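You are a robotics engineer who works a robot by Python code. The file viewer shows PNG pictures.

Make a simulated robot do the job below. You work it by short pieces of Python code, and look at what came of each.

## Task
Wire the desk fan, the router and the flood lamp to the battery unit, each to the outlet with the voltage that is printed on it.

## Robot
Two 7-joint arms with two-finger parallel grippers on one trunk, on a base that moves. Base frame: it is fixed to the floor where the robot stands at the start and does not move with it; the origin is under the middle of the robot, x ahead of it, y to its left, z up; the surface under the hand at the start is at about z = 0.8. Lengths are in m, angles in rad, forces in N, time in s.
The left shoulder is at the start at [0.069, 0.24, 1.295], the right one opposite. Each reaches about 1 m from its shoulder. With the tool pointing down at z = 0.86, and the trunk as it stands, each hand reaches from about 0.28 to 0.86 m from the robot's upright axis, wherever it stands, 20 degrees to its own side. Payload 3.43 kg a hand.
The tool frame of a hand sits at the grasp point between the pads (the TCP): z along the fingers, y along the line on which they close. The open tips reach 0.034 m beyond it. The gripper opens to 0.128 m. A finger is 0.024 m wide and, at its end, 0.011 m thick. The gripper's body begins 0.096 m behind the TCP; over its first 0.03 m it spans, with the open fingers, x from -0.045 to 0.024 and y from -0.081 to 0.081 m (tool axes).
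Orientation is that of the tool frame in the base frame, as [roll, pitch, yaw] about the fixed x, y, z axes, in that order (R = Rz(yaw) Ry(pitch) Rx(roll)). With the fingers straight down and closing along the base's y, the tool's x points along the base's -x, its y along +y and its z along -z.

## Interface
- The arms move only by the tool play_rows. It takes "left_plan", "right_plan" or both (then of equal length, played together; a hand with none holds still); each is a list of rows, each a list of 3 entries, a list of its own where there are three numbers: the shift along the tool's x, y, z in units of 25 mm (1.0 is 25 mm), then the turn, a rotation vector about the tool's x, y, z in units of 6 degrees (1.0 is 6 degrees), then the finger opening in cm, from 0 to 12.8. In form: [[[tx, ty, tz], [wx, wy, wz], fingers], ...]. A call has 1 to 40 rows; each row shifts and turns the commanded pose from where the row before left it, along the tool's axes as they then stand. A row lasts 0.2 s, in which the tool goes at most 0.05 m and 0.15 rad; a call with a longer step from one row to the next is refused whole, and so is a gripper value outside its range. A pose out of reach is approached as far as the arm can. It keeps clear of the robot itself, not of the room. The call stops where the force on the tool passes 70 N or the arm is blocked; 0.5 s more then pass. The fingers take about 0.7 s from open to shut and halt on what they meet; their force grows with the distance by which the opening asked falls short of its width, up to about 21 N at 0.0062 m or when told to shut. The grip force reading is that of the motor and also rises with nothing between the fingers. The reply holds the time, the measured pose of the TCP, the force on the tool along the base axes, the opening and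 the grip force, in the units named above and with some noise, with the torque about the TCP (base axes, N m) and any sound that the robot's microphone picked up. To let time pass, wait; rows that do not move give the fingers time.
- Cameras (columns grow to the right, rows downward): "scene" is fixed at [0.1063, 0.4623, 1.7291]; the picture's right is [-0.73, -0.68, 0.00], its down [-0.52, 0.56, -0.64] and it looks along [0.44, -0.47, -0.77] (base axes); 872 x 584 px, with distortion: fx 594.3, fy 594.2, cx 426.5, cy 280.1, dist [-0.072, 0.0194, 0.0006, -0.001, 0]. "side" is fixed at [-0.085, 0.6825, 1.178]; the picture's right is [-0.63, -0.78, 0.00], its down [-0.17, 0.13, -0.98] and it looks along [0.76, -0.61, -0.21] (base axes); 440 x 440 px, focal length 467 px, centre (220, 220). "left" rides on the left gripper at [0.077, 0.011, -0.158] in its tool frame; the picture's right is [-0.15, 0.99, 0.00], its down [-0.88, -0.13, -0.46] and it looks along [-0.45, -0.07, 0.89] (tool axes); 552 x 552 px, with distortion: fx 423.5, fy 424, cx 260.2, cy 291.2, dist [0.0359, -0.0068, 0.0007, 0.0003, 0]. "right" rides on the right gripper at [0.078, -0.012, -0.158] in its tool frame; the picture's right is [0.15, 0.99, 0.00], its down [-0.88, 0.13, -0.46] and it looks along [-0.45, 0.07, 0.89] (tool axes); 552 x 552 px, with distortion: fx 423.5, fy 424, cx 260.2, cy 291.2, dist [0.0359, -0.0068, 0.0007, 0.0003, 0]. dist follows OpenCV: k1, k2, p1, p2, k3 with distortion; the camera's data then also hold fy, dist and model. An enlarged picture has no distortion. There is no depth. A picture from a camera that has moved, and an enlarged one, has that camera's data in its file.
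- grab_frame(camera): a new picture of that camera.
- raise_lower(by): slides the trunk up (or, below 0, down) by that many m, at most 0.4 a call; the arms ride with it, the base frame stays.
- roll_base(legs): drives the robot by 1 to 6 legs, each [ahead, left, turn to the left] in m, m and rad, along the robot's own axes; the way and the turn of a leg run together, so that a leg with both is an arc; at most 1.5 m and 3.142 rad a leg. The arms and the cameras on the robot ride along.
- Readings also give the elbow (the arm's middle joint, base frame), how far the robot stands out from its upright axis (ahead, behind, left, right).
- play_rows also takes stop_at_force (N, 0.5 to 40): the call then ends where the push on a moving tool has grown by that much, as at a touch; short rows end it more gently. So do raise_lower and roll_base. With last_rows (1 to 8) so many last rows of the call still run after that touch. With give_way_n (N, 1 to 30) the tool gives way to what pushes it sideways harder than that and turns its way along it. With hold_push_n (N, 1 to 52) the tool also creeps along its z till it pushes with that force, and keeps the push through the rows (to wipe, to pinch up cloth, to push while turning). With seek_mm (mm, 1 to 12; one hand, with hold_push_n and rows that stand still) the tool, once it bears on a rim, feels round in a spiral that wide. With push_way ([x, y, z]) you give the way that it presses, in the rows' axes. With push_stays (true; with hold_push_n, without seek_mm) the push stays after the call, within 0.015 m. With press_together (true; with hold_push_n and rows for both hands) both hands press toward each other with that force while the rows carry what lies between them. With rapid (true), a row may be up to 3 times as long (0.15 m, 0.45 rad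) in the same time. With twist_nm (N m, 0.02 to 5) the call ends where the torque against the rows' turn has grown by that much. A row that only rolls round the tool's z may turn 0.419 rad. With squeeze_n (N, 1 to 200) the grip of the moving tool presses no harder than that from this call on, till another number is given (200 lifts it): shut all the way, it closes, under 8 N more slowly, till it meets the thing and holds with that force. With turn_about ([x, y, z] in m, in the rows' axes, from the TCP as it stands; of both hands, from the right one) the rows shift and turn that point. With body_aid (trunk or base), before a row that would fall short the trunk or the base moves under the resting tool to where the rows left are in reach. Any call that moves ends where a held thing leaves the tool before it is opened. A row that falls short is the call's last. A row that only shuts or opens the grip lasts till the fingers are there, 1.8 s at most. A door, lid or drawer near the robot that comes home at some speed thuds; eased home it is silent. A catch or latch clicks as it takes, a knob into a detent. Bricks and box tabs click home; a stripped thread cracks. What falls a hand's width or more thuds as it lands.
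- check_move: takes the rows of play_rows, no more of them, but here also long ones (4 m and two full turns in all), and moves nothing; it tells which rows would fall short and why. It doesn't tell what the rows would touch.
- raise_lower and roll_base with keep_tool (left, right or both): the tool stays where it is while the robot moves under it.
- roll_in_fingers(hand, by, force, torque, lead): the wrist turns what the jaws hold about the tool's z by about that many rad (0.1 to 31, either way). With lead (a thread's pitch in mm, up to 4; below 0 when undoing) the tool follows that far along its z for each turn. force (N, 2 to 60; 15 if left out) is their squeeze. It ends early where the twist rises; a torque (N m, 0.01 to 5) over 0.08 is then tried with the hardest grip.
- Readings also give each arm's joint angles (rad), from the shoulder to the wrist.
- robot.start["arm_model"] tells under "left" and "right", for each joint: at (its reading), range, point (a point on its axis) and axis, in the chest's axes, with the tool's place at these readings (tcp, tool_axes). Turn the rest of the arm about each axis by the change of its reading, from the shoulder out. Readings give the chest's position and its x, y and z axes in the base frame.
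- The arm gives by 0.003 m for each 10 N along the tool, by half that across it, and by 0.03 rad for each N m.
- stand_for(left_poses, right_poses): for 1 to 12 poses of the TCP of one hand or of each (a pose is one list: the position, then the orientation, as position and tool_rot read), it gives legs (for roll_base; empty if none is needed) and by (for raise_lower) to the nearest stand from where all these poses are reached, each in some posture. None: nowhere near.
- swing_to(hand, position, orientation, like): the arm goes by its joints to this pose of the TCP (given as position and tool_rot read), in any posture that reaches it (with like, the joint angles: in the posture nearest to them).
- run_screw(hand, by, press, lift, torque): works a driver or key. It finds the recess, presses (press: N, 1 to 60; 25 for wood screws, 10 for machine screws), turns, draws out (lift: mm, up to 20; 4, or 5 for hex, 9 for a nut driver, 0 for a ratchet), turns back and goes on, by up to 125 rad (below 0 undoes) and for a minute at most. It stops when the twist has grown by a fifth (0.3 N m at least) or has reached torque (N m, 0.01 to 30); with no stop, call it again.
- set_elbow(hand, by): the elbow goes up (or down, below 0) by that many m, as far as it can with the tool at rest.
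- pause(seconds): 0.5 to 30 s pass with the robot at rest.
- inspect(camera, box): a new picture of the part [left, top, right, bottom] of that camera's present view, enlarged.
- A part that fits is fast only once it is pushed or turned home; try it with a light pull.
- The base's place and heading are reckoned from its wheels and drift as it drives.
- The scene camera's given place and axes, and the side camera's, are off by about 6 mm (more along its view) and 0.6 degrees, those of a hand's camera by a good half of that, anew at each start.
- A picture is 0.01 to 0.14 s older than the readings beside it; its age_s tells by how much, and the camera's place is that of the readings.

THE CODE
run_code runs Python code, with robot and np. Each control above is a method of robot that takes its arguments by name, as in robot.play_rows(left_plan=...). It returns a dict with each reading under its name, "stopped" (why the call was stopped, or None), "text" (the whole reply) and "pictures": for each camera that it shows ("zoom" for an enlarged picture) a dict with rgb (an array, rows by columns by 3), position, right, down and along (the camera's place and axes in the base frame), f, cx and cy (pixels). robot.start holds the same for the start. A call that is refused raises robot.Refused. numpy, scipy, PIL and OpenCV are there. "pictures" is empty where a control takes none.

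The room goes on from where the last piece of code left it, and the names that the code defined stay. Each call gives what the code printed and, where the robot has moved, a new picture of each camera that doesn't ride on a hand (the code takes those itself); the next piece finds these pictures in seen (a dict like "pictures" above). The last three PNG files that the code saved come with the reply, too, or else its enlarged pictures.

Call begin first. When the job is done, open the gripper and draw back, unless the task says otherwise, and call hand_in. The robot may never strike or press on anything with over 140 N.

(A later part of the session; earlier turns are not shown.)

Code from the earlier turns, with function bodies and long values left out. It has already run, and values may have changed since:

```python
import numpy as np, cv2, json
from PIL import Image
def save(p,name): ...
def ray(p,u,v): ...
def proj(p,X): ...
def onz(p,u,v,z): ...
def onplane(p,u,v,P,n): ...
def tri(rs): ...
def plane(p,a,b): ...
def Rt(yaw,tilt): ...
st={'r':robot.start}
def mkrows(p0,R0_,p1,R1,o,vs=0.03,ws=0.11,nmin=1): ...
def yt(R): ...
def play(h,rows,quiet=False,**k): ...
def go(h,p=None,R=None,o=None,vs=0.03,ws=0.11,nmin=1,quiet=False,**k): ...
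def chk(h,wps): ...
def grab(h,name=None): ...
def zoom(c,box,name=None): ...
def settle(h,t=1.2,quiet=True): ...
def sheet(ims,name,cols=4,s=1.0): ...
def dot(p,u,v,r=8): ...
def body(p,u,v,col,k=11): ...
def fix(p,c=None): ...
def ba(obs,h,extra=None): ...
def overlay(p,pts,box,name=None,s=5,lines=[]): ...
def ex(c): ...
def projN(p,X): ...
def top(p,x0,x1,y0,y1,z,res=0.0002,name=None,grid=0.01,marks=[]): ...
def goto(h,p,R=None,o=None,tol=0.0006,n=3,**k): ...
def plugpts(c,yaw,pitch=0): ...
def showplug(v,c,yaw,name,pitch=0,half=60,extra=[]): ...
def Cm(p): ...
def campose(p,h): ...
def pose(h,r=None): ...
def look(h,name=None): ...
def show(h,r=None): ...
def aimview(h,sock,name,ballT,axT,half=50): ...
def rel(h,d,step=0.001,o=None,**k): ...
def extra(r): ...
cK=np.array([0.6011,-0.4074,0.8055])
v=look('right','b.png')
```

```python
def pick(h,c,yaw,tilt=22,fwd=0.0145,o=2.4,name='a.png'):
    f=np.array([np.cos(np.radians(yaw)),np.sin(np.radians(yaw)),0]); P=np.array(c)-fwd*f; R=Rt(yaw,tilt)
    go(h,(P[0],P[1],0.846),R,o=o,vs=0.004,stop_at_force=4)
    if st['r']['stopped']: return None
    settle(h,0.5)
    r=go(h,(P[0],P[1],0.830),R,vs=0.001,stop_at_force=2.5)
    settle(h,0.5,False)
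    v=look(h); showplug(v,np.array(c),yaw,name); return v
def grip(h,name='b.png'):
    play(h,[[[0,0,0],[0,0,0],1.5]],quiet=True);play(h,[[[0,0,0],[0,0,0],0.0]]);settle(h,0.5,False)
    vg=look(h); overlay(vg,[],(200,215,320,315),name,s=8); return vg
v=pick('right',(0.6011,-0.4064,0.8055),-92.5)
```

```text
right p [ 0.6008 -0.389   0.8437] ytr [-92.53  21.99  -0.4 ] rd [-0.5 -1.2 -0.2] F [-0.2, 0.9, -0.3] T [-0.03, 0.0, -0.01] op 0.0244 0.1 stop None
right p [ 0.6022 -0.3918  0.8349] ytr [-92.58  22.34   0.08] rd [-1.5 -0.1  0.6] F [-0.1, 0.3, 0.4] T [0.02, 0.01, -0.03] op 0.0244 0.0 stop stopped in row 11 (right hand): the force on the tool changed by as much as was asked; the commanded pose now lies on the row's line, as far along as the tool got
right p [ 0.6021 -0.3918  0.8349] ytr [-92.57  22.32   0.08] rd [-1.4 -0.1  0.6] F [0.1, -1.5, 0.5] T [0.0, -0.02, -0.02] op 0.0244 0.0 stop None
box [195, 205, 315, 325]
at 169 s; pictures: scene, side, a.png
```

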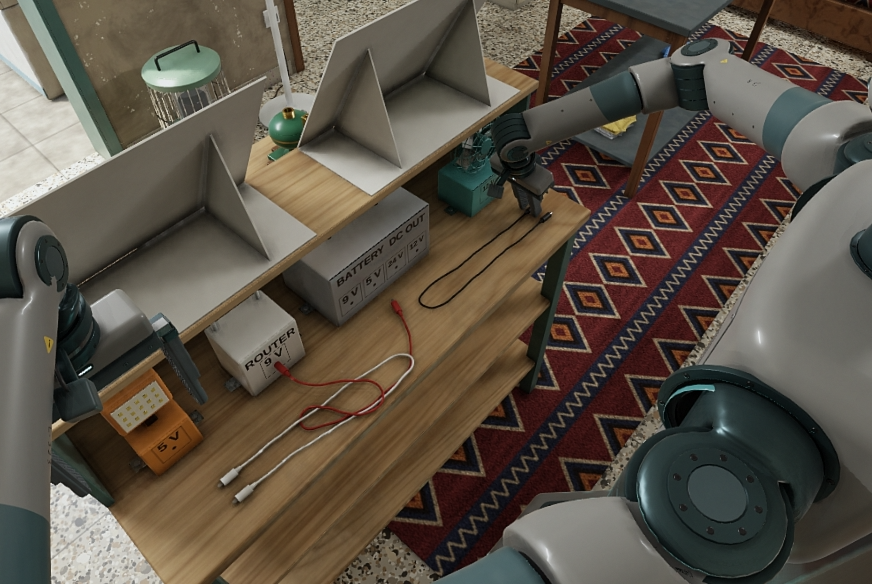

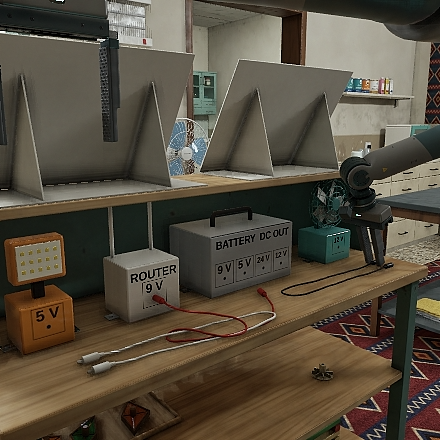

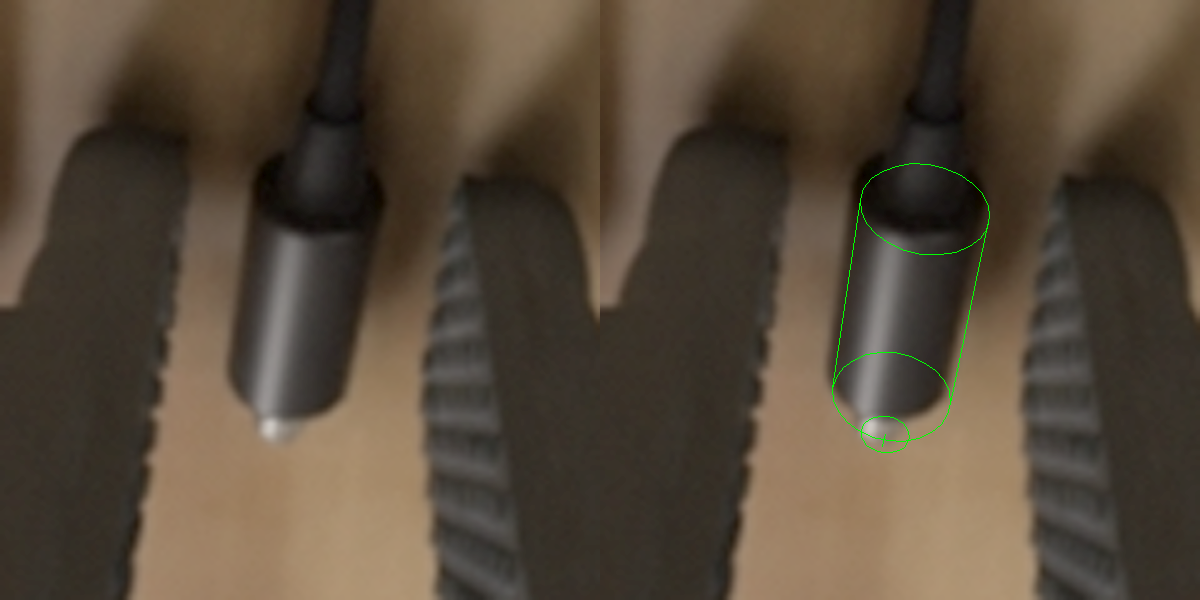

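```python
rel('right',[0,0,0.0003])
vg=grip('right')
rel('right',[0,0.004,0.03],step=0.006)
go('right',(0.605,-0.36,0.91),Rt(-40,22),vs=0.015,ws=0.08)
go('right',(0.61,-0.28,0.92),Rt(10,22),vs=0.015,ws=0.08)
go('right',(0.615,-0.17,0.90),Rt(15,22),vs=0.015,ws=0.08)
go('right',(0.62,-0.12,0.872),Rt(0.5,22),vs=0.012,ws=0.06);settle('right',0.8,False)
v=look('right','a.png');overlay(v,[],(200,215,320,335),'c.png',s=8);
```

```text
right p [ 0.6033 -0.3923  0.8354] ytr [-92.47  22.32  -0.04] rd [-0.6 -0.7 -0.7] F [0.8, -0.5, 0.1] T [0.01, -0.02, 0.01] op 0.0241 0.1 stop None
right p [ 0.6031 -0.3919  0.8354] ytr [-92.46  22.23   0.08] rd [-0.6 -0.8 -0.7] F [0.3, 0.7, 0.6] T [0.05, 0.04, -0.02] op 0.0115 20.9 stop None
right p [ 0.6036 -0.3924  0.8353] ytr [-92.48  22.23   0.09] rd [-0.7 -0.7 -0.6] F [0.9, -0.2, 0.7] T [-0.02, 0.02, -0.01] op 0.0115 20.8 stop None
right p [ 0.6017 -0.388   0.8663] ytr [-92.49  22.15   0.18] rd [0.9 0.  0.4] F [-0.7, 1.0, -0.9] T [0.01, 0.02, -0.04] op 0.0115 21.8 stop None
right p [ 0.6056 -0.3613  0.9088] ytr [-40.08  21.84   0.15] rd [0.1 1.1 0.8] F [0.4, 0.0, 0.2] T [0.0, 0.04, 0.0] op 0.0115 21.1 stop None
right p [ 0.6087 -0.2804  0.9203] ytr [10.07 21.94 -0.17] rd [ 0.3  3.  -0.2] F [-1.0, -0.9, 0.7] T [-0.02, -0.01, -0.03] op 0.0115 20.9 stop None
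right p [ 0.6161 -0.1696  0.9013] ytr [14.89 22.07 -0.  ] rd [-0.   1.   0.6] F [0.2, -0.1, -1.0] T [0.01, -0.02, -0.02] op 0.0115 21.1 stop None
right p [ 0.6198 -0.1184  0.8696] ytr [ 0.72 21.92  0.25] rd [-0.8 -0.3  1.3] F [-0.2, 0.8, 0.0] T [-0.01, -0.01, 0.01] op 0.0115 21.0 stop None
right p [ 0.6196 -0.1178  0.8698] ytr [ 0.75 21.92  0.24] rd [-0.8 -0.4  1.2] F [-0.3, 0.3, -1.0] T [-0.01, 0.01, 0.01] op 0.0115 21.0 stop None
at 183 s; pictures: scene, side, b.png, a.png, c.png
```

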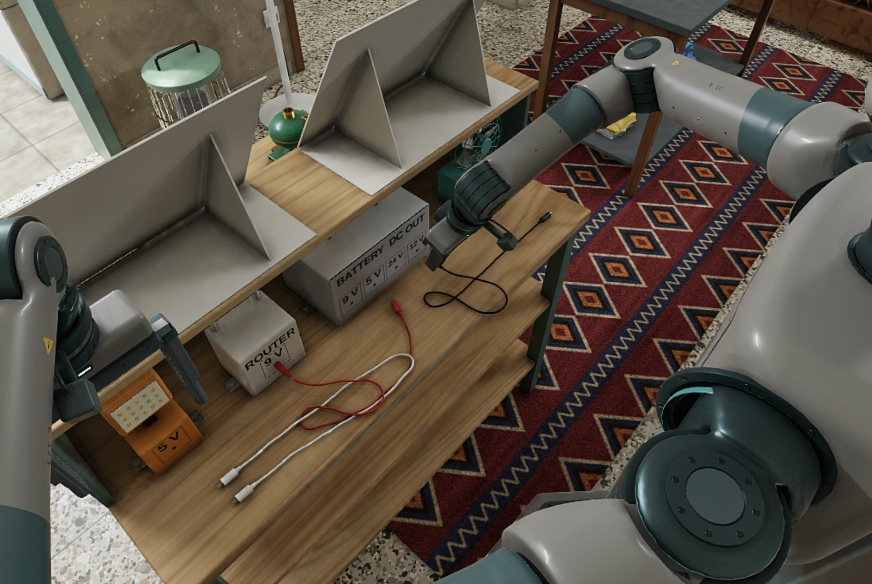

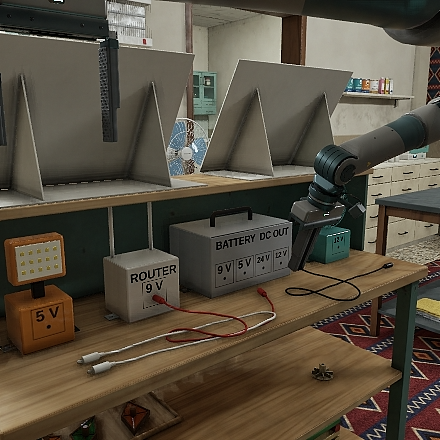

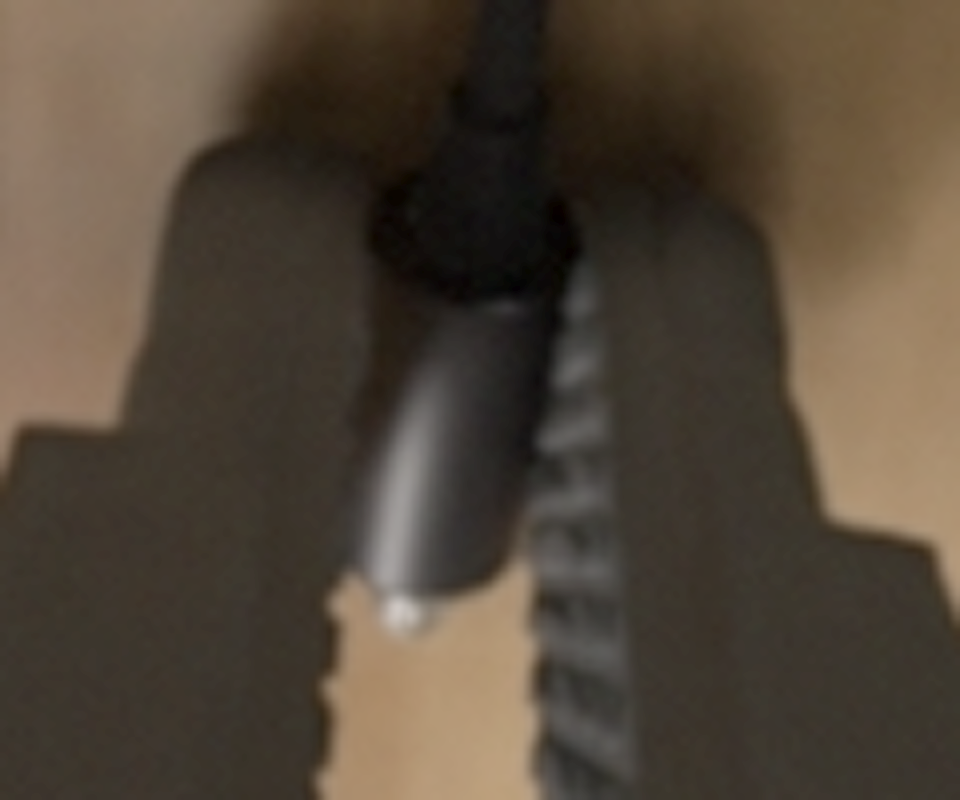

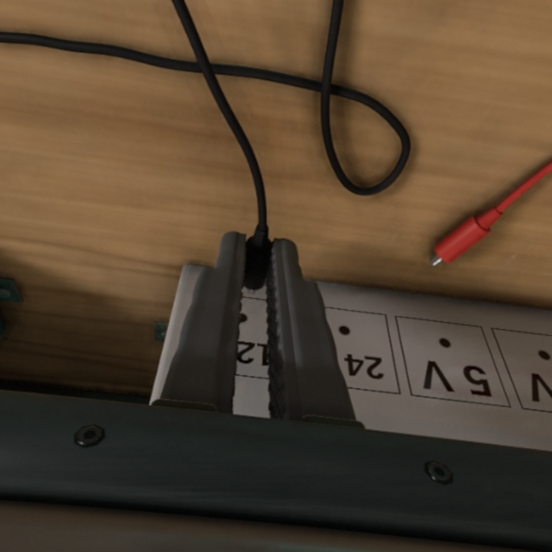

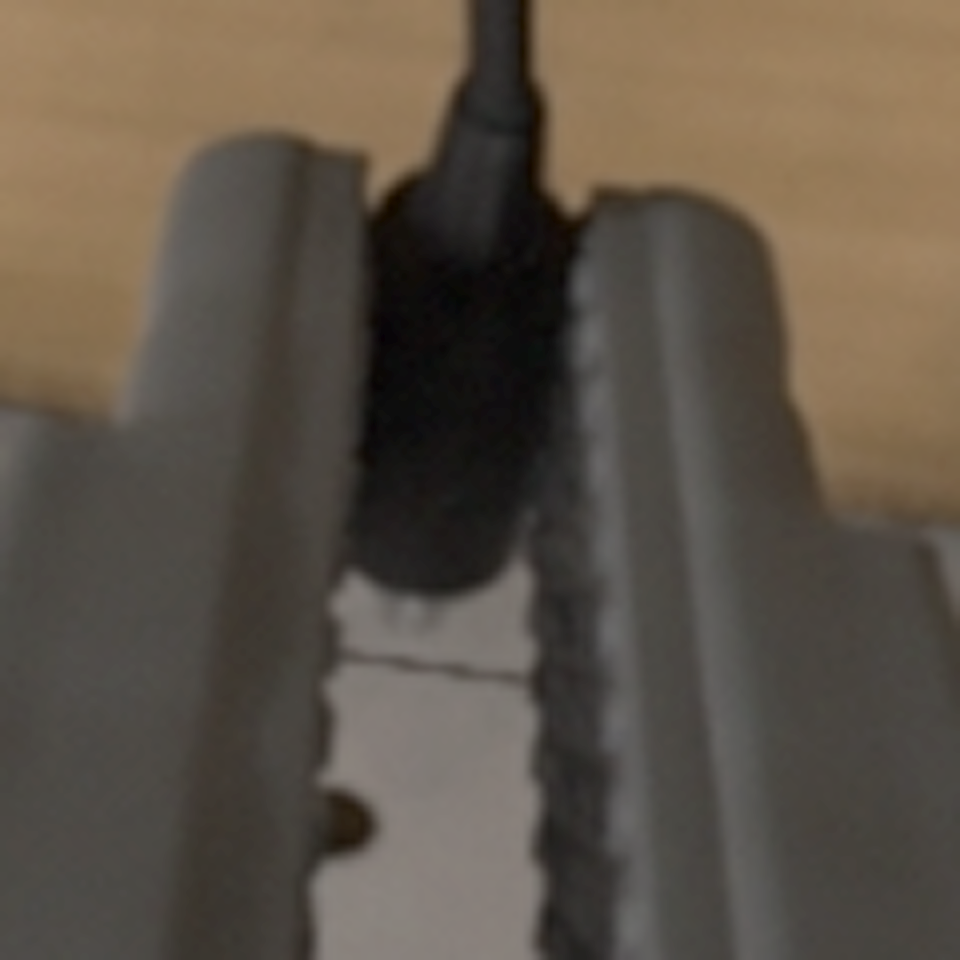

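```python
def sockpx(v,u,w,r=7):
    g=v['rgb'].astype(float).sum(2); u0,v0=int(round(u)),int(round(w)); win=g[v0-9:v0+10,u0-9:u0+10]
    sm=cv2.GaussianBlur(win,(0,0),2.0); j,i=np.unravel_index(np.argmin(sm[3:-3,3:-3]),(13,13)); j+=3;i+=3
    lo=sm[j,i]; bg=np.percentile(win,80); m=(win<lo+0.33*(bg-lo)).astype(np.uint8)
    m=cv2.morphologyEx(m,cv2.MORPH_OPEN,np.ones((3,3),np.uint8))
    n,lab,stt,c=cv2.connectedComponentsWithStats(m); k=lab[j,i]
    return c[k]+[u0-9,v0-9],stt[k][2:]
def lineup(h,ball,name='a.png',guess=None):
    v=look(h); sl=-0.17 if h=='right' else 0.17
    g=guess or (ball[0]+sl*11,ball[1]+11)
    c,s=sockpx(v,*g)
    box=(ball[0]-35,ball[1]-35,ball[0]+35,ball[1]+35)
    i1=overlay(v,[],box,s=8);i2=overlay(v,[(ball,(0,255,0)),(c,(0,255,255))],box,s=8,lines=[(ball,(ball[0]+sl*25,ball[1]+25),(255,255,0))])
    Image.fromarray(np.hstack([i1,i2])).save(name)
    dy=(c[0]-(ball[0]+sl*(c[1]-ball[1])))/1.85
    print('tcp',v['tcp'],'sock px',c,s,'dy mm',round(dy,2),'rows beyond ball',round(c[1]-ball[1],1)); return dy/1000,c[1]-ball[1]
goto('right',(0.639,-0.1203,0.8683),Rt(0.4,22.2),vs=0.004,n=1,stop_at_force=4)
dy,rows=lineup('right',(251.1,289.7))
```

```text
right p [ 0.638  -0.1213  0.8674] ytr [ 0.35 22.15  0.16] rd [-0.1 -0.   0.9] F [-0.7, -0.2, -0.4] T [-0.02, 0.0, 0.01] op 0.0115 21.3 stop None
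tcp [ 0.638  -0.1213  0.8674] sock px [250.5 301.5] [10  8 72] dy mm 0.76 rows beyond ball 11.8
at 187 s; pictures: scene, side, a.png
```

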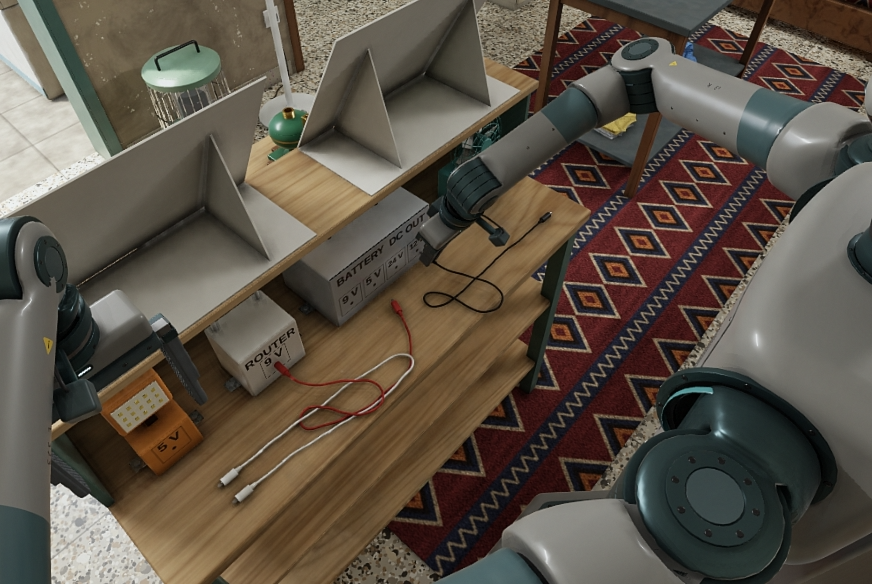

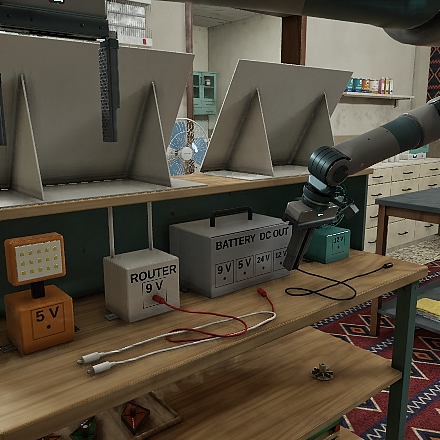

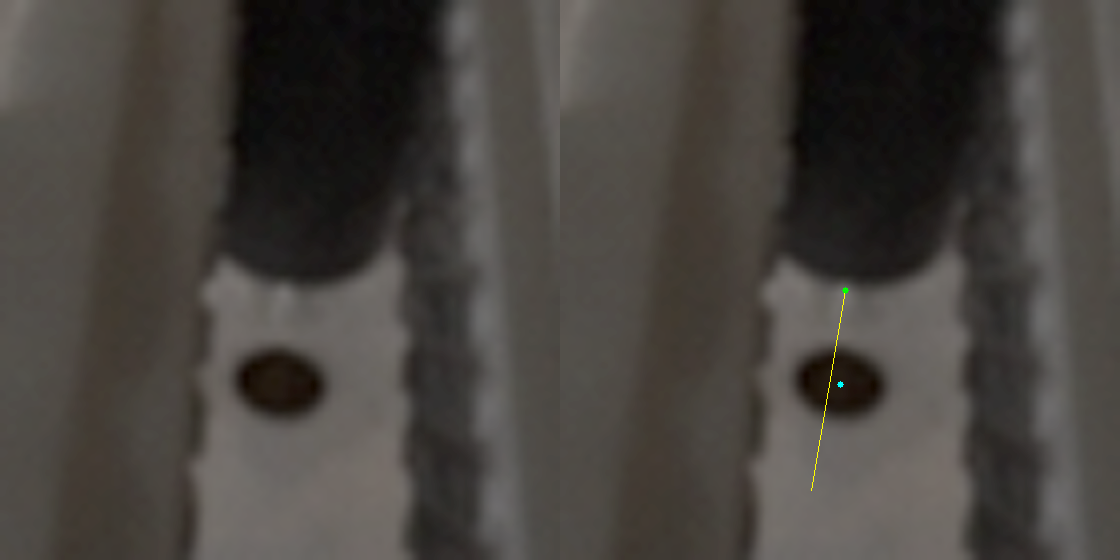

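```python
def F(h): return np.array(st['r'][h+'_ft_force'],float)
def snapped(r): return 'snap' in r['text'] or 'click' in r['text']
def insert(h,d0,fmax=15,nmax=16,first=0.006):
    snap=False
    r=rel(h,d0,step=0.0005,quiet=True)
    r=rel(h,[first,0,0],step=0.001,stop_at_force=4);extra(r)
    for i in range(nmax):
        settle(h,0.5); f=F(h); snap|=snapped(st['r'])
        print('     F',f,'snap',snap)
        if f[0]<-fmax or (snap and f[0]<-11): break
        lat=np.array([0,f[1],f[2]]); lat=np.where(abs(lat)>1.5,lat,0)*0.00018
        r=rel(h,np.clip(lat,-0.0008,0.0008)+[0.0016,0,0],step=0.0006);extra(r);snap|=snapped(r)
    return snap
print(insert('right',[0,0.0004,0.0008]))
v=look('right');overlay(v,[],(200,215,320,335),'a.png',s=6);
```

```text
right p [ 0.6429 -0.121   0.8673] ytr [ 0.31 22.12  0.13] rd [-0.   0.4  0.6] F [0.0, -0.3, 0.3] T [-0.02, -0.02, 0.0] op 0.0115 21.1 stop None
     F [ 0.2 -0.4 -0.1] snap False
right p [ 0.6443 -0.1207  0.8677] ytr [ 0.42 21.97  0.2 ] rd [ 1.6  0.4 -0.2] F [-1.4, 1.3, 0.5] T [0.01, 0.02, 0.05] op 0.0116 20.5 stop None
     F [-0.9  1.2 -0.9] snap False
right p [ 0.6459 -0.1206  0.8677] ytr [ 0.43 21.94  0.23] rd [-0.3  0.  -0.3] F [-2.7, 1.4, -0.4] T [0.08, 0.11, 0.06] op 0.0113 20.6 stop None
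     F [-2.9  1.7 -0.3] snap False
right p [ 0.6464 -0.1198  0.8672] ytr [ 0.56 21.8   0.3 ] rd [ 1.  -1.3 -0.1] F [-4.8, 1.8, 0.4] T [0.05, 0.15, 0.04] op 0.0113 20.6 stop None
     F [-4.2  2.  -0.1] snap False
right p [ 0.6475 -0.1208  0.8678] ytr [ 0.52 21.96  0.31] rd [-0.5  0.9 -0.9] F [-5.9, -0.2, 2.1] T [0.02, 0.1, 0.05] op 0.0113 20.9 stop None
     F [-5.6  0.6  1.6] snap False
right p [ 0.6493 -0.1202  0.8676] ytr [ 0.34 21.67  0.11] rd [0.  0.  1.1] F [-7.6, 1.3, 0.2] T [0.02, 0.18, 0.03] op 0.0113 21.0 stop None
     F [-7.5  0.5 -0.6] snap False
right p [ 0.6498 -0.121   0.8687] ytr [ 0.51 21.58  0.25] rd [-0.2  1.8 -0.4] F [-9.3, 0.6, 0.7] T [0.04, 0.23, 0.02] op 0.0113 20.8 stop None
     F [-9.8  0.4 -0.6] snap False
right p [ 0.6526 -0.1204  0.8678] ytr [ 0.4  21.61  0.13] rd [0.4 0.3 0.3] F [-7.3, 0.7, 0.7] T [0.02, 0.23, 0.06] op 0.0113 21.1 stop None
   >> ['heard: snap']
     F [-8.3  0.3  1.4] snap True
right p [ 0.6531 -0.1205  0.8679] ytr [ 0.41 21.62  0.13] rd [0.3 0.4 0.2] F [-7.7, 0.1, 0.9] T [0.0, 0.19, 0.05] op 0.0113 21.0 stop None
     F [-8.9  0.6  0.3] snap True
right p [ 0.6534 -0.1206  0.8687] ytr [ 0.48 21.6   0.18] rd [ 1.4  0.8 -0.6] F [-10.6, -0.7, 2.5] T [0.02, 0.25, -0.01] op 0.0113 20.7 stop None
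     F [-10.8  -0.7   2.8] snap True
right p [ 0.6542 -0.1206  0.8684] ytr [ 0.39 21.31  0.11] rd [ 0.8  0.9 -0.2] F [-13.0, -0.8, 2.6] T [-0.05, 0.28, 0.0] op 0.0113 21.0 stop None
     F [-13.9  -1.5   2.7] snap True
True
at 203 s; pictures: scene, side, a.png
```

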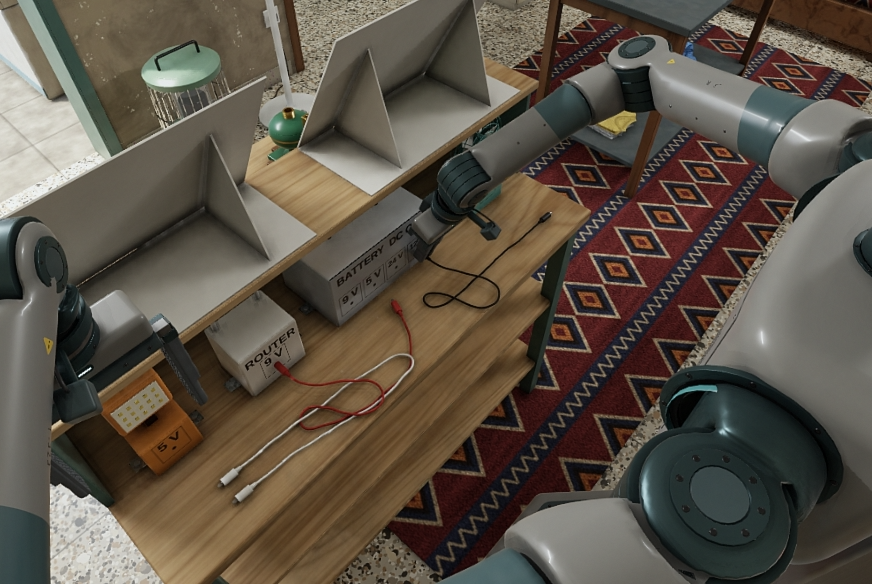

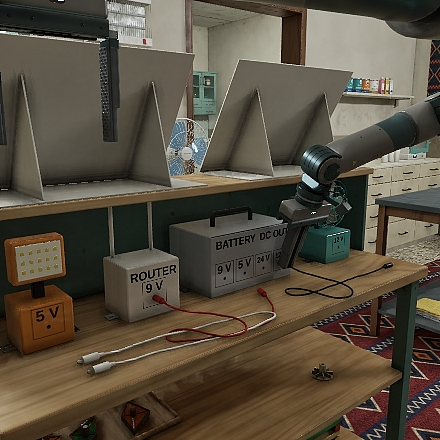

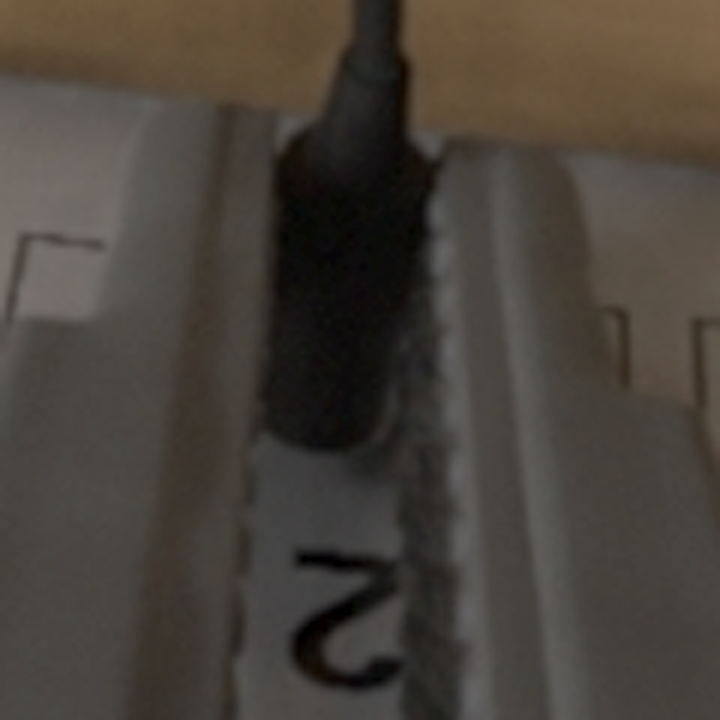

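```python
def finish(h):
    back=0
    for i in range(14):
        f=F(h); s=0.0025 if f[0]<-6 else 0.001
        r=rel(h,[-s,0,0],step=0.0005,quiet=True);extra(r);back+=s;settle(h,0.5)
        print('   pull',F(h),pose(h)[0])
        if F(h)[0]>1.5: break
    for i in range(10):
        r=rel(h,[0.0015,0,0],step=0.0005,quiet=True);extra(r);settle(h,0.5)
        if F(h)[0]<-6: break
    print('   seat',F(h),pose(h)[0])
    r=rel(h,[-0.003,0,0],step=0.0006);extra(r)
    r=play(h,[[[0,0,0],[0,0,0],2.4]]);extra(r)
    r=rel(h,[-0.010,0,0.03],step=0.005);extra(r)
finish('right')
go('right',(0.60,-0.2,0.92),Rt(-20,22))
zoom('side',[250,230,330,310],'a.png')
cK=np.array([0.5609,-0.4042,0.8050])
go('right',(0.57,-0.36,0.90),Rt(-80,22))
goto('right',(0.561,-0.389,0.865),Rt(-93,22),o=2.4,n=1)
v=look('right','b.png'); showplug(v,cK,-93,'c.png')
```

```text
pull [-10.1  -0.4  -0.8] [ 0.6543 -0.1207  0.8685]
   pull [-3.7  1.6 -2.2] [ 0.6543 -0.1207  0.869 ]
   pull [-0.8  1.7 -3.4] [ 0.6546 -0.1209  0.8678]
   pull [ 0.6  2.2 -3.7] [ 0.6534 -0.1211  0.8676]
   pull [ 2.9  2.3 -5.5] [ 0.6538 -0.1204  0.868 ]
   seat [-7.  -0.7  0.8] [ 0.6548 -0.121   0.869 ]
right p [ 0.6527 -0.1216  0.8682] ytr [ 0.34 21.93  0.09] rd [0.5 2.1 1.1] F [-2.2, 0.8, -1.7] T [0.01, 0.08, 0.03] op 0.0113 21.5 stop None
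right p [ 0.654  -0.1216  0.8681] ytr [ 0.35 21.98  0.15] rd [-0.1  0.1  2.5] F [0.0, 0.2, 0.8] T [0.01, 0.01, 0.03] op 0.0246 0.0 stop None
right p [ 0.6447 -0.1212  0.8983] ytr [ 0.46 21.96  0.14] rd [0.2 1.4 1.2] F [0.2, 0.0, -0.1] T [0.0, 0.03, -0.02] op 0.0246 0.0 stop None
right p [ 0.5983 -0.1984  0.9213] ytr [-20.31  22.21   0.27] rd [ 0.3  1.5 -0.1] F [-0.1, 1.0, -0.3] T [-0.01, 0.0, -0.01] op 0.0246 0.1 stop None
right p [ 0.5703 -0.3598  0.8992] ytr [-79.77  22.06  -0.22] rd [-0.3 -0.3  0.9] F [-0.5, -0.2, 0.0] T [0.01, 0.02, 0.01] op 0.0246 0.1 stop None
right p [ 0.5608 -0.3882  0.8642] ytr [-93.16  22.16  -0.37] rd [0.6 1.3 1.5] F [0.0, -0.7, 0.5] T [-0.01, -0.01, 0.0] op 0.0246 0.1 stop None
box [202, 168, 322, 288]
at 224 s; pictures: scene, side, a.png, b.png, c.png
```

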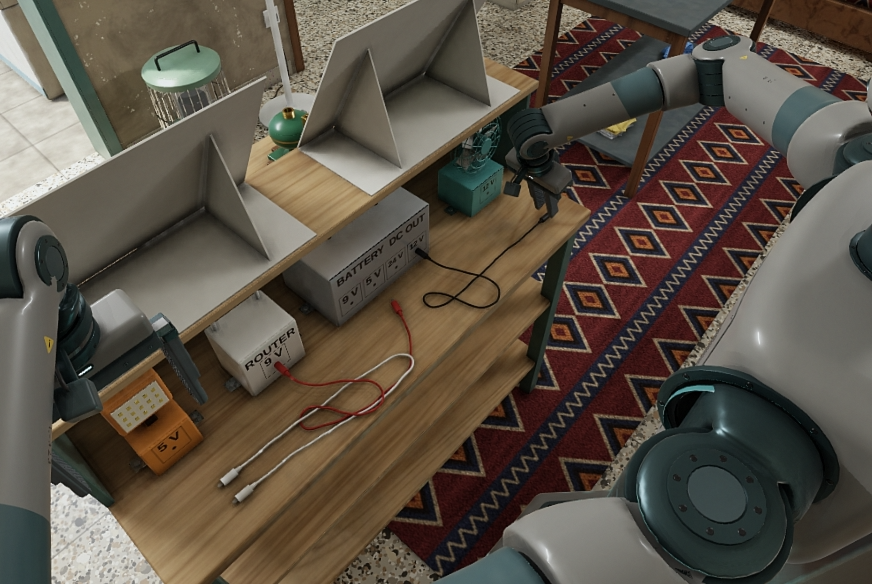

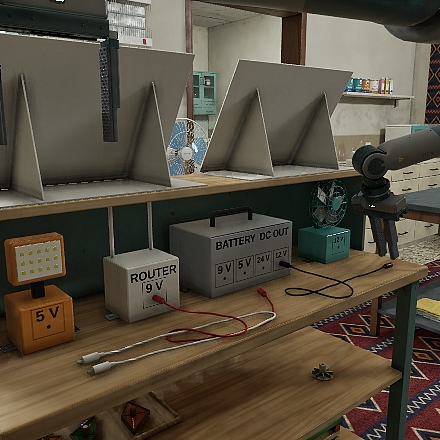

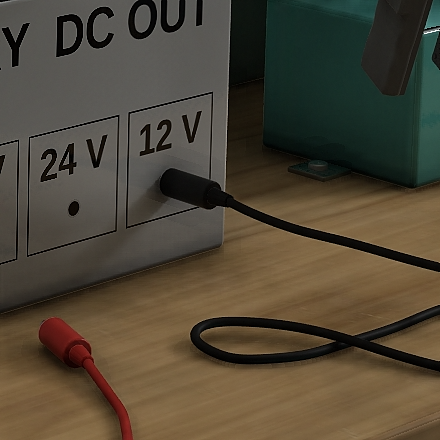

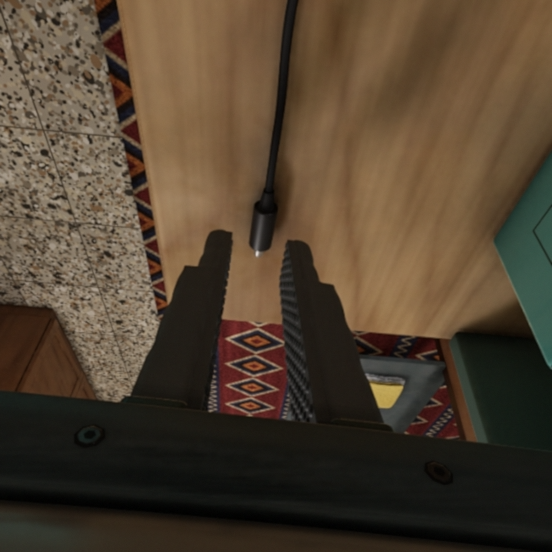

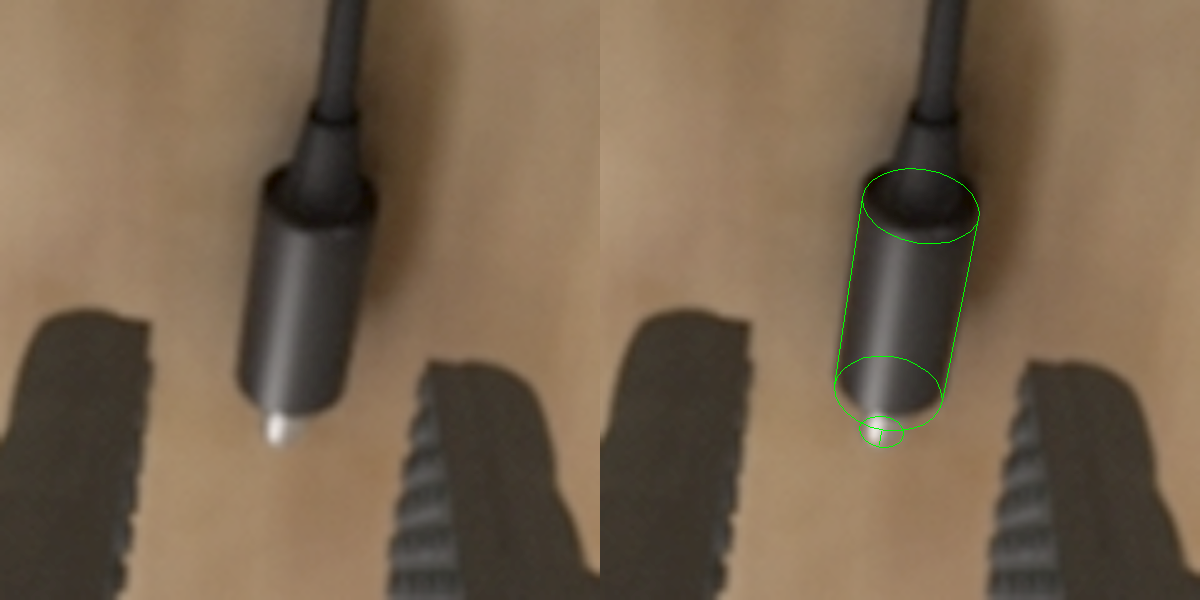

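```python
v=pick('right',(0.5610,-0.4034,0.8055),-93.5)
assert v is not None and v['tcp'][2]<0.8375
rel('right',[0,0,0.0003])
vg=grip('right')
rel('right',[0,0.002,0.03],step=0.006)
go('right',(0.60,-0.375,0.875),Rt(-45,22),vs=0.012,ws=0.08)
go('right',(0.625,-0.351,0.870),Rt(0.5,22.2),vs=0.012,ws=0.08);settle('right',0.8,False)
v=look('right','c.png')
```

```text
right p [ 0.5627 -0.3892  0.8478] ytr [-93.26  21.7    0.01] rd [0.2 0.1 0.3] F [-0.1, 0.6, -0.3] T [-0.01, 0.01, 0.02] op 0.0246 0.0 stop None
right p [ 0.562  -0.3894  0.8356] ytr [-93.19  21.84   0.04] rd [-0.5  1.2 -0.2] F [0.0, -0.1, 1.5] T [-0.03, 0.05, 0.01] op 0.0244 0.1 stop stopped in row 14 (right hand): the force on the tool changed by as much as was asked; the commanded pose now lies on the row's line, as far along as the tool got
right p [ 0.5619 -0.3894  0.8355] ytr [-93.19  21.82   0.05] rd [-0.5  1.2 -0. ] F [0.3, -0.7, 0.5] T [-0.02, 0.02, 0.0] op 0.0244 0.1 stop None
box [196, 204, 316, 324]
right p [ 0.5619 -0.3894  0.8355] ytr [-93.18  21.81   0.04] rd [-0.5  1.2 -0.1] F [0.9, 0.3, 0.1] T [0.02, -0.01, -0.03] op 0.0245 0.0 stop None
right p [ 0.5623 -0.3894  0.8358] ytr [-93.66  21.66   0.27] rd [ 0.1  0.4 -0.7] F [-0.2, 0.2, 1.4] T [-0.03, -0.01, -0.02] op 0.0119 21.2 stop None
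right p [ 0.5624 -0.3895  0.8358] ytr [-93.68  21.64   0.27] rd [ 0.   0.4 -0.7] F [-0.9, -0.1, 0.2] T [-0.01, 0.04, 0.02] op 0.0119 20.9 stop None
right p [ 0.563  -0.3861  0.8661] ytr [-93.7   21.65   0.22] rd [-0.5  0.1 -0.3] F [0.5, 0.2, -0.4] T [0.01, -0.01, 0.02] op 0.0119 21.0 stop None
right p [ 0.6    -0.374   0.8759] ytr [-45.04  21.95   0.  ] rd [-0.5  0.3 -0.7] F [0.5, 0.9, -0.1] T [-0.01, -0.02, 0.0] op 0.0119 20.4 stop None
right p [ 0.6246 -0.352   0.8695] ytr [ 0.76 22.23 -0.28] rd [-0.7  1.3  0.6] F [0.2, 0.5, -0.6] T [0.02, 0.03, 0.02] op 0.0119 21.4 stop None
right p [ 0.6245 -0.352   0.8694] ytr [ 0.75 22.22 -0.26] rd [-0.7  1.2  0.6] F [-0.5, 0.4, 0.3] T [0.0, -0.02, 0.01] op 0.0119 21.0 stop None
at 240 s; pictures: scene, side, a.png, b.png, c.png
```

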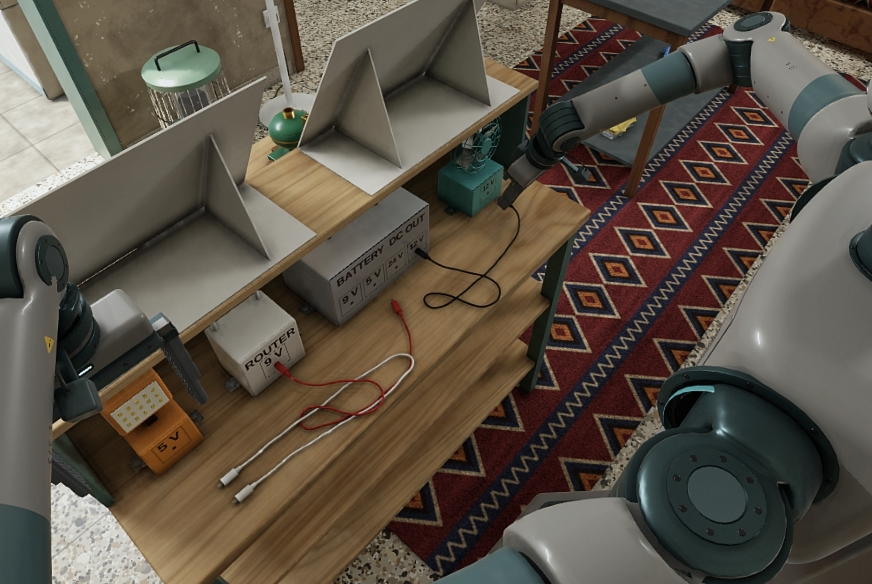

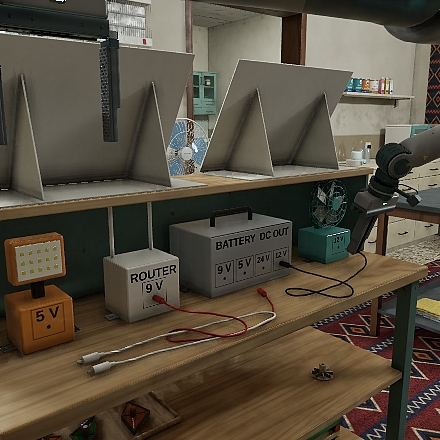

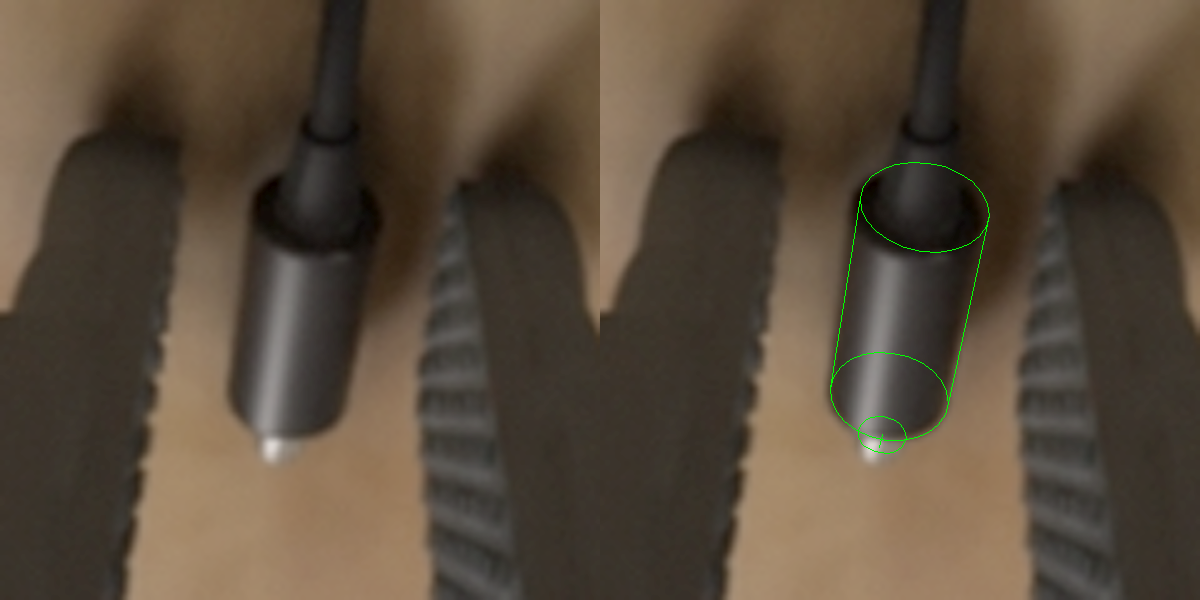

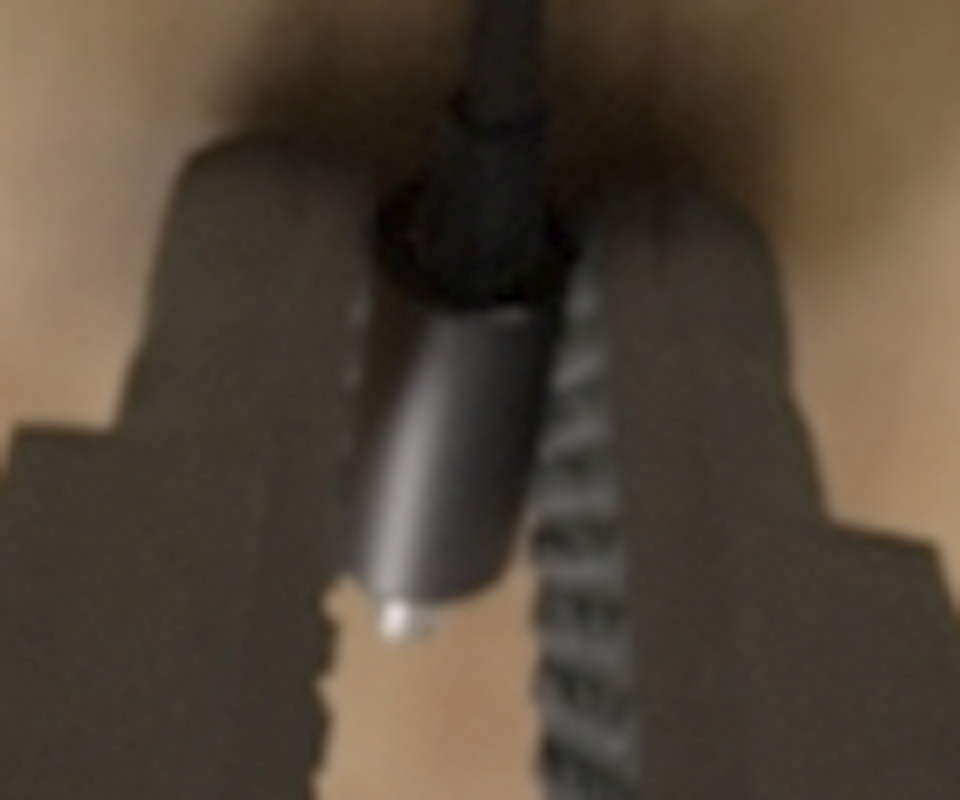

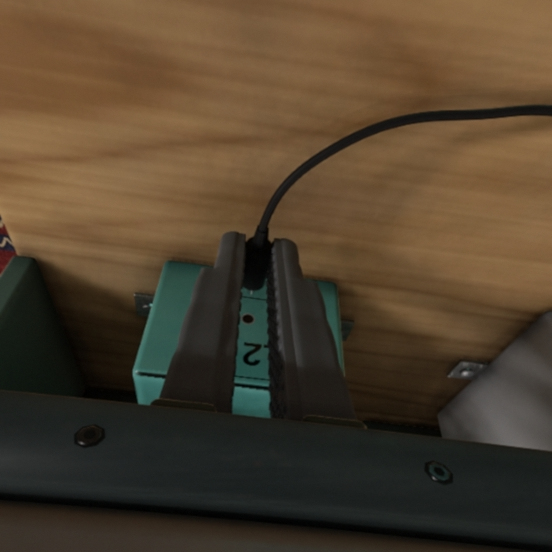

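```python
goto('right',(0.643,-0.3507,0.8678),Rt(0.6,21.9),vs=0.004,n=1,stop_at_force=4)
dy,rows=lineup('right',(250.7,290.3))
```

```text
right p [ 0.6429 -0.3499  0.8675] ytr [ 0.69 21.99  0.17] rd [-0.7  0.7  1.2] F [-0.8, -0.7, -0.2] T [0.03, 0.02, -0.05] op 0.0119 21.3 stop None
tcp [ 0.6429 -0.3499  0.8675] sock px [247.4062 298.5156] [10  8 64] dy mm -1.03 rows beyond ball 8.2
at 244 s; pictures: scene, side, a.png
```

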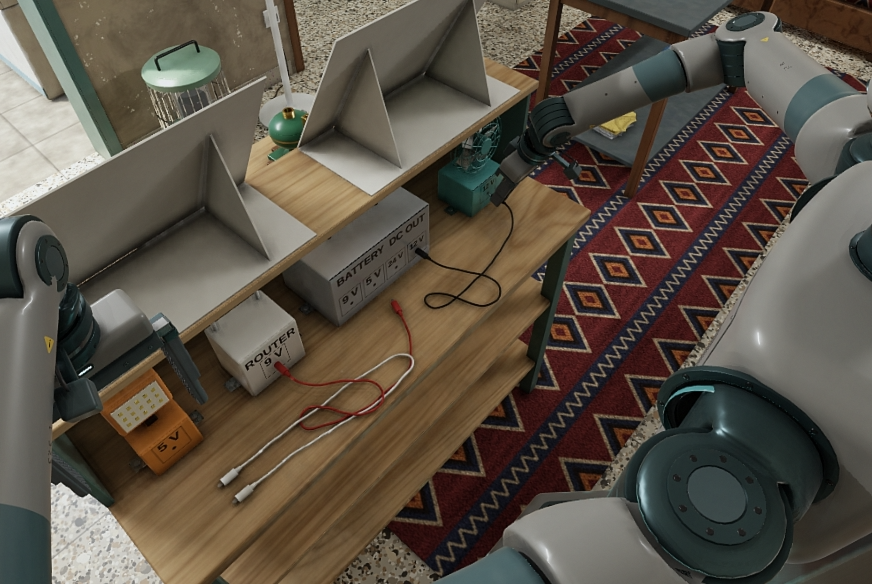

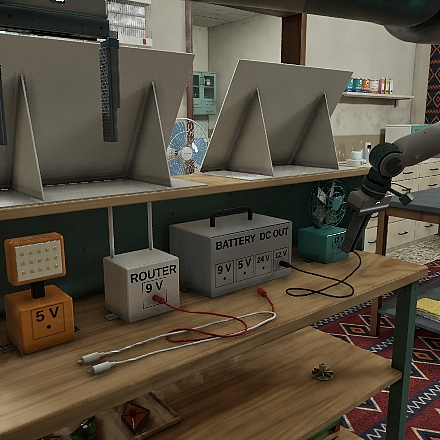

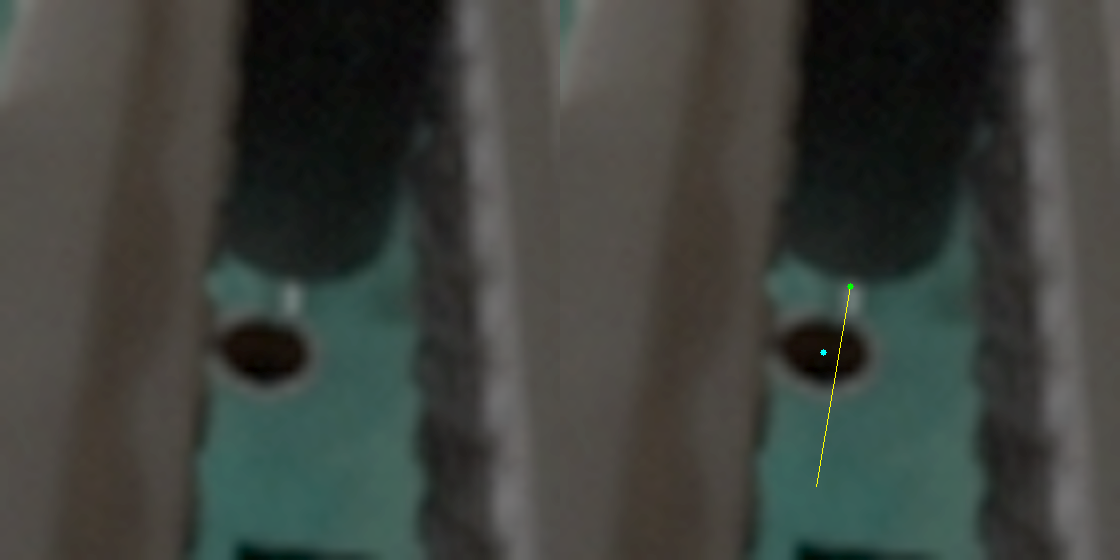

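```python
s=insert('right',[0,-0.001,-0.0002],first=0.004);print(s)
v=look('right');overlay(v,[],(200,215,320,335),'a.png',s=6);
```

```text
right p [ 0.6464 -0.3502  0.8675] ytr [ 0.61 21.88  0.14] rd [-1.   0.4  1.6] F [1.0, 0.7, -0.4] T [0.01, 0.04, -0.02] op 0.0119 20.8 stop None
     F [0.4 0.7 0.2] snap False
right p [ 0.6478 -0.3498  0.8692] ytr [ 0.44 21.58 -0.35] rd [0.2 1.6 0.3] F [-1.3, -1.7, 1.7] T [-0.03, 0.02, -0.06] op 0.0119 21.9 stop None
     F [-0.1 -2.2  1.2] snap False
right p [ 0.6481 -0.3507  0.8689] ytr [ 0.6  21.5  -0.08] rd [1.  1.6 0.8] F [-1.8, -0.5, 0.4] T [0.0, 0.07, 0.01] op 0.0119 20.7 stop None
     F [-3.5 -0.9  0.5] snap False
right p [ 0.6494 -0.3503  0.8701] ytr [ 0.57 21.35 -0.2 ] rd [ 1.1  0.3 -2.1] F [-4.4, -1.4, 0.3] T [-0.01, 0.11, -0.03] op 0.0119 20.5 stop None
     F [-4.4 -0.9  0.5] snap False
right p [ 0.6505 -0.3494  0.8677] ytr [ 0.55 21.36 -0.18] rd [ 0.5 -0.6  0.3] F [-5.0, -1.6, 0.4] T [0.0, 0.15, -0.04] op 0.0119 22.0 stop None
     F [-6.  -0.8  0.7] snap False
right p [ 0.6494 -0.3495  0.8681] ytr [ 0.43 21.12 -0.16] rd [ 1.7 -0.1  1.5] F [-6.7, -1.2, 1.5] T [-0.01, 0.14, -0.03] op 0.0119 20.6 stop None
     F [-7.6 -0.5  1.1] snap False
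right p [ 0.6515 -0.3492  0.87  ] ytr [ 0.64 21.43 -0.05] rd [-0.2  0.4 -1.2] F [-9.8, 0.1, 1.3] T [0.05, 0.21, -0.01] op 0.0119 20.8 stop None
     F [-8.7 -0.5  1.1] snap False
right p [ 0.6537 -0.35    0.869 ] ytr [ 0.54 21.36 -0.09] rd [0.6 0.9 1.1] F [-8.5, -0.8, 2.0] T [-0.01, 0.2, 0.01] op 0.0119 21.2 stop None
     F [-8.5 -0.9  2. ] snap False
right p [ 0.6558 -0.3507  0.8692] ytr [ 0.5  21.46 -0.18] rd [0.3 1.3 0.9] F [-7.9, -1.1, 1.7] T [-0.08, 0.17, -0.03] op 0.0119 21.2 stop None
   >> ['heard: snap']
     F [-8.3 -1.3  1. ] snap True
right p [ 0.6556 -0.3496  0.8688] ytr [ 0.46 21.32 -0.15] rd [ 0.5 -0.1  1. ] F [-9.6, -2.2, 2.2] T [-0.07, 0.23, -0.04] op 0.0119 20.9 stop None
     F [-10.4  -1.5   2.9] snap True
right p [ 0.6569 -0.3506  0.8695] ytr [ 0.46 21.17 -0.24] rd [-0.7  0.9  0.4] F [-13.4, -2.0, 3.6] T [-0.04, 0.3, -0.03] op 0.0119 20.6 stop None
     F [-13.6  -2.5   2.6] snap True
True
at 260 s; pictures: scene, side, a.png
```

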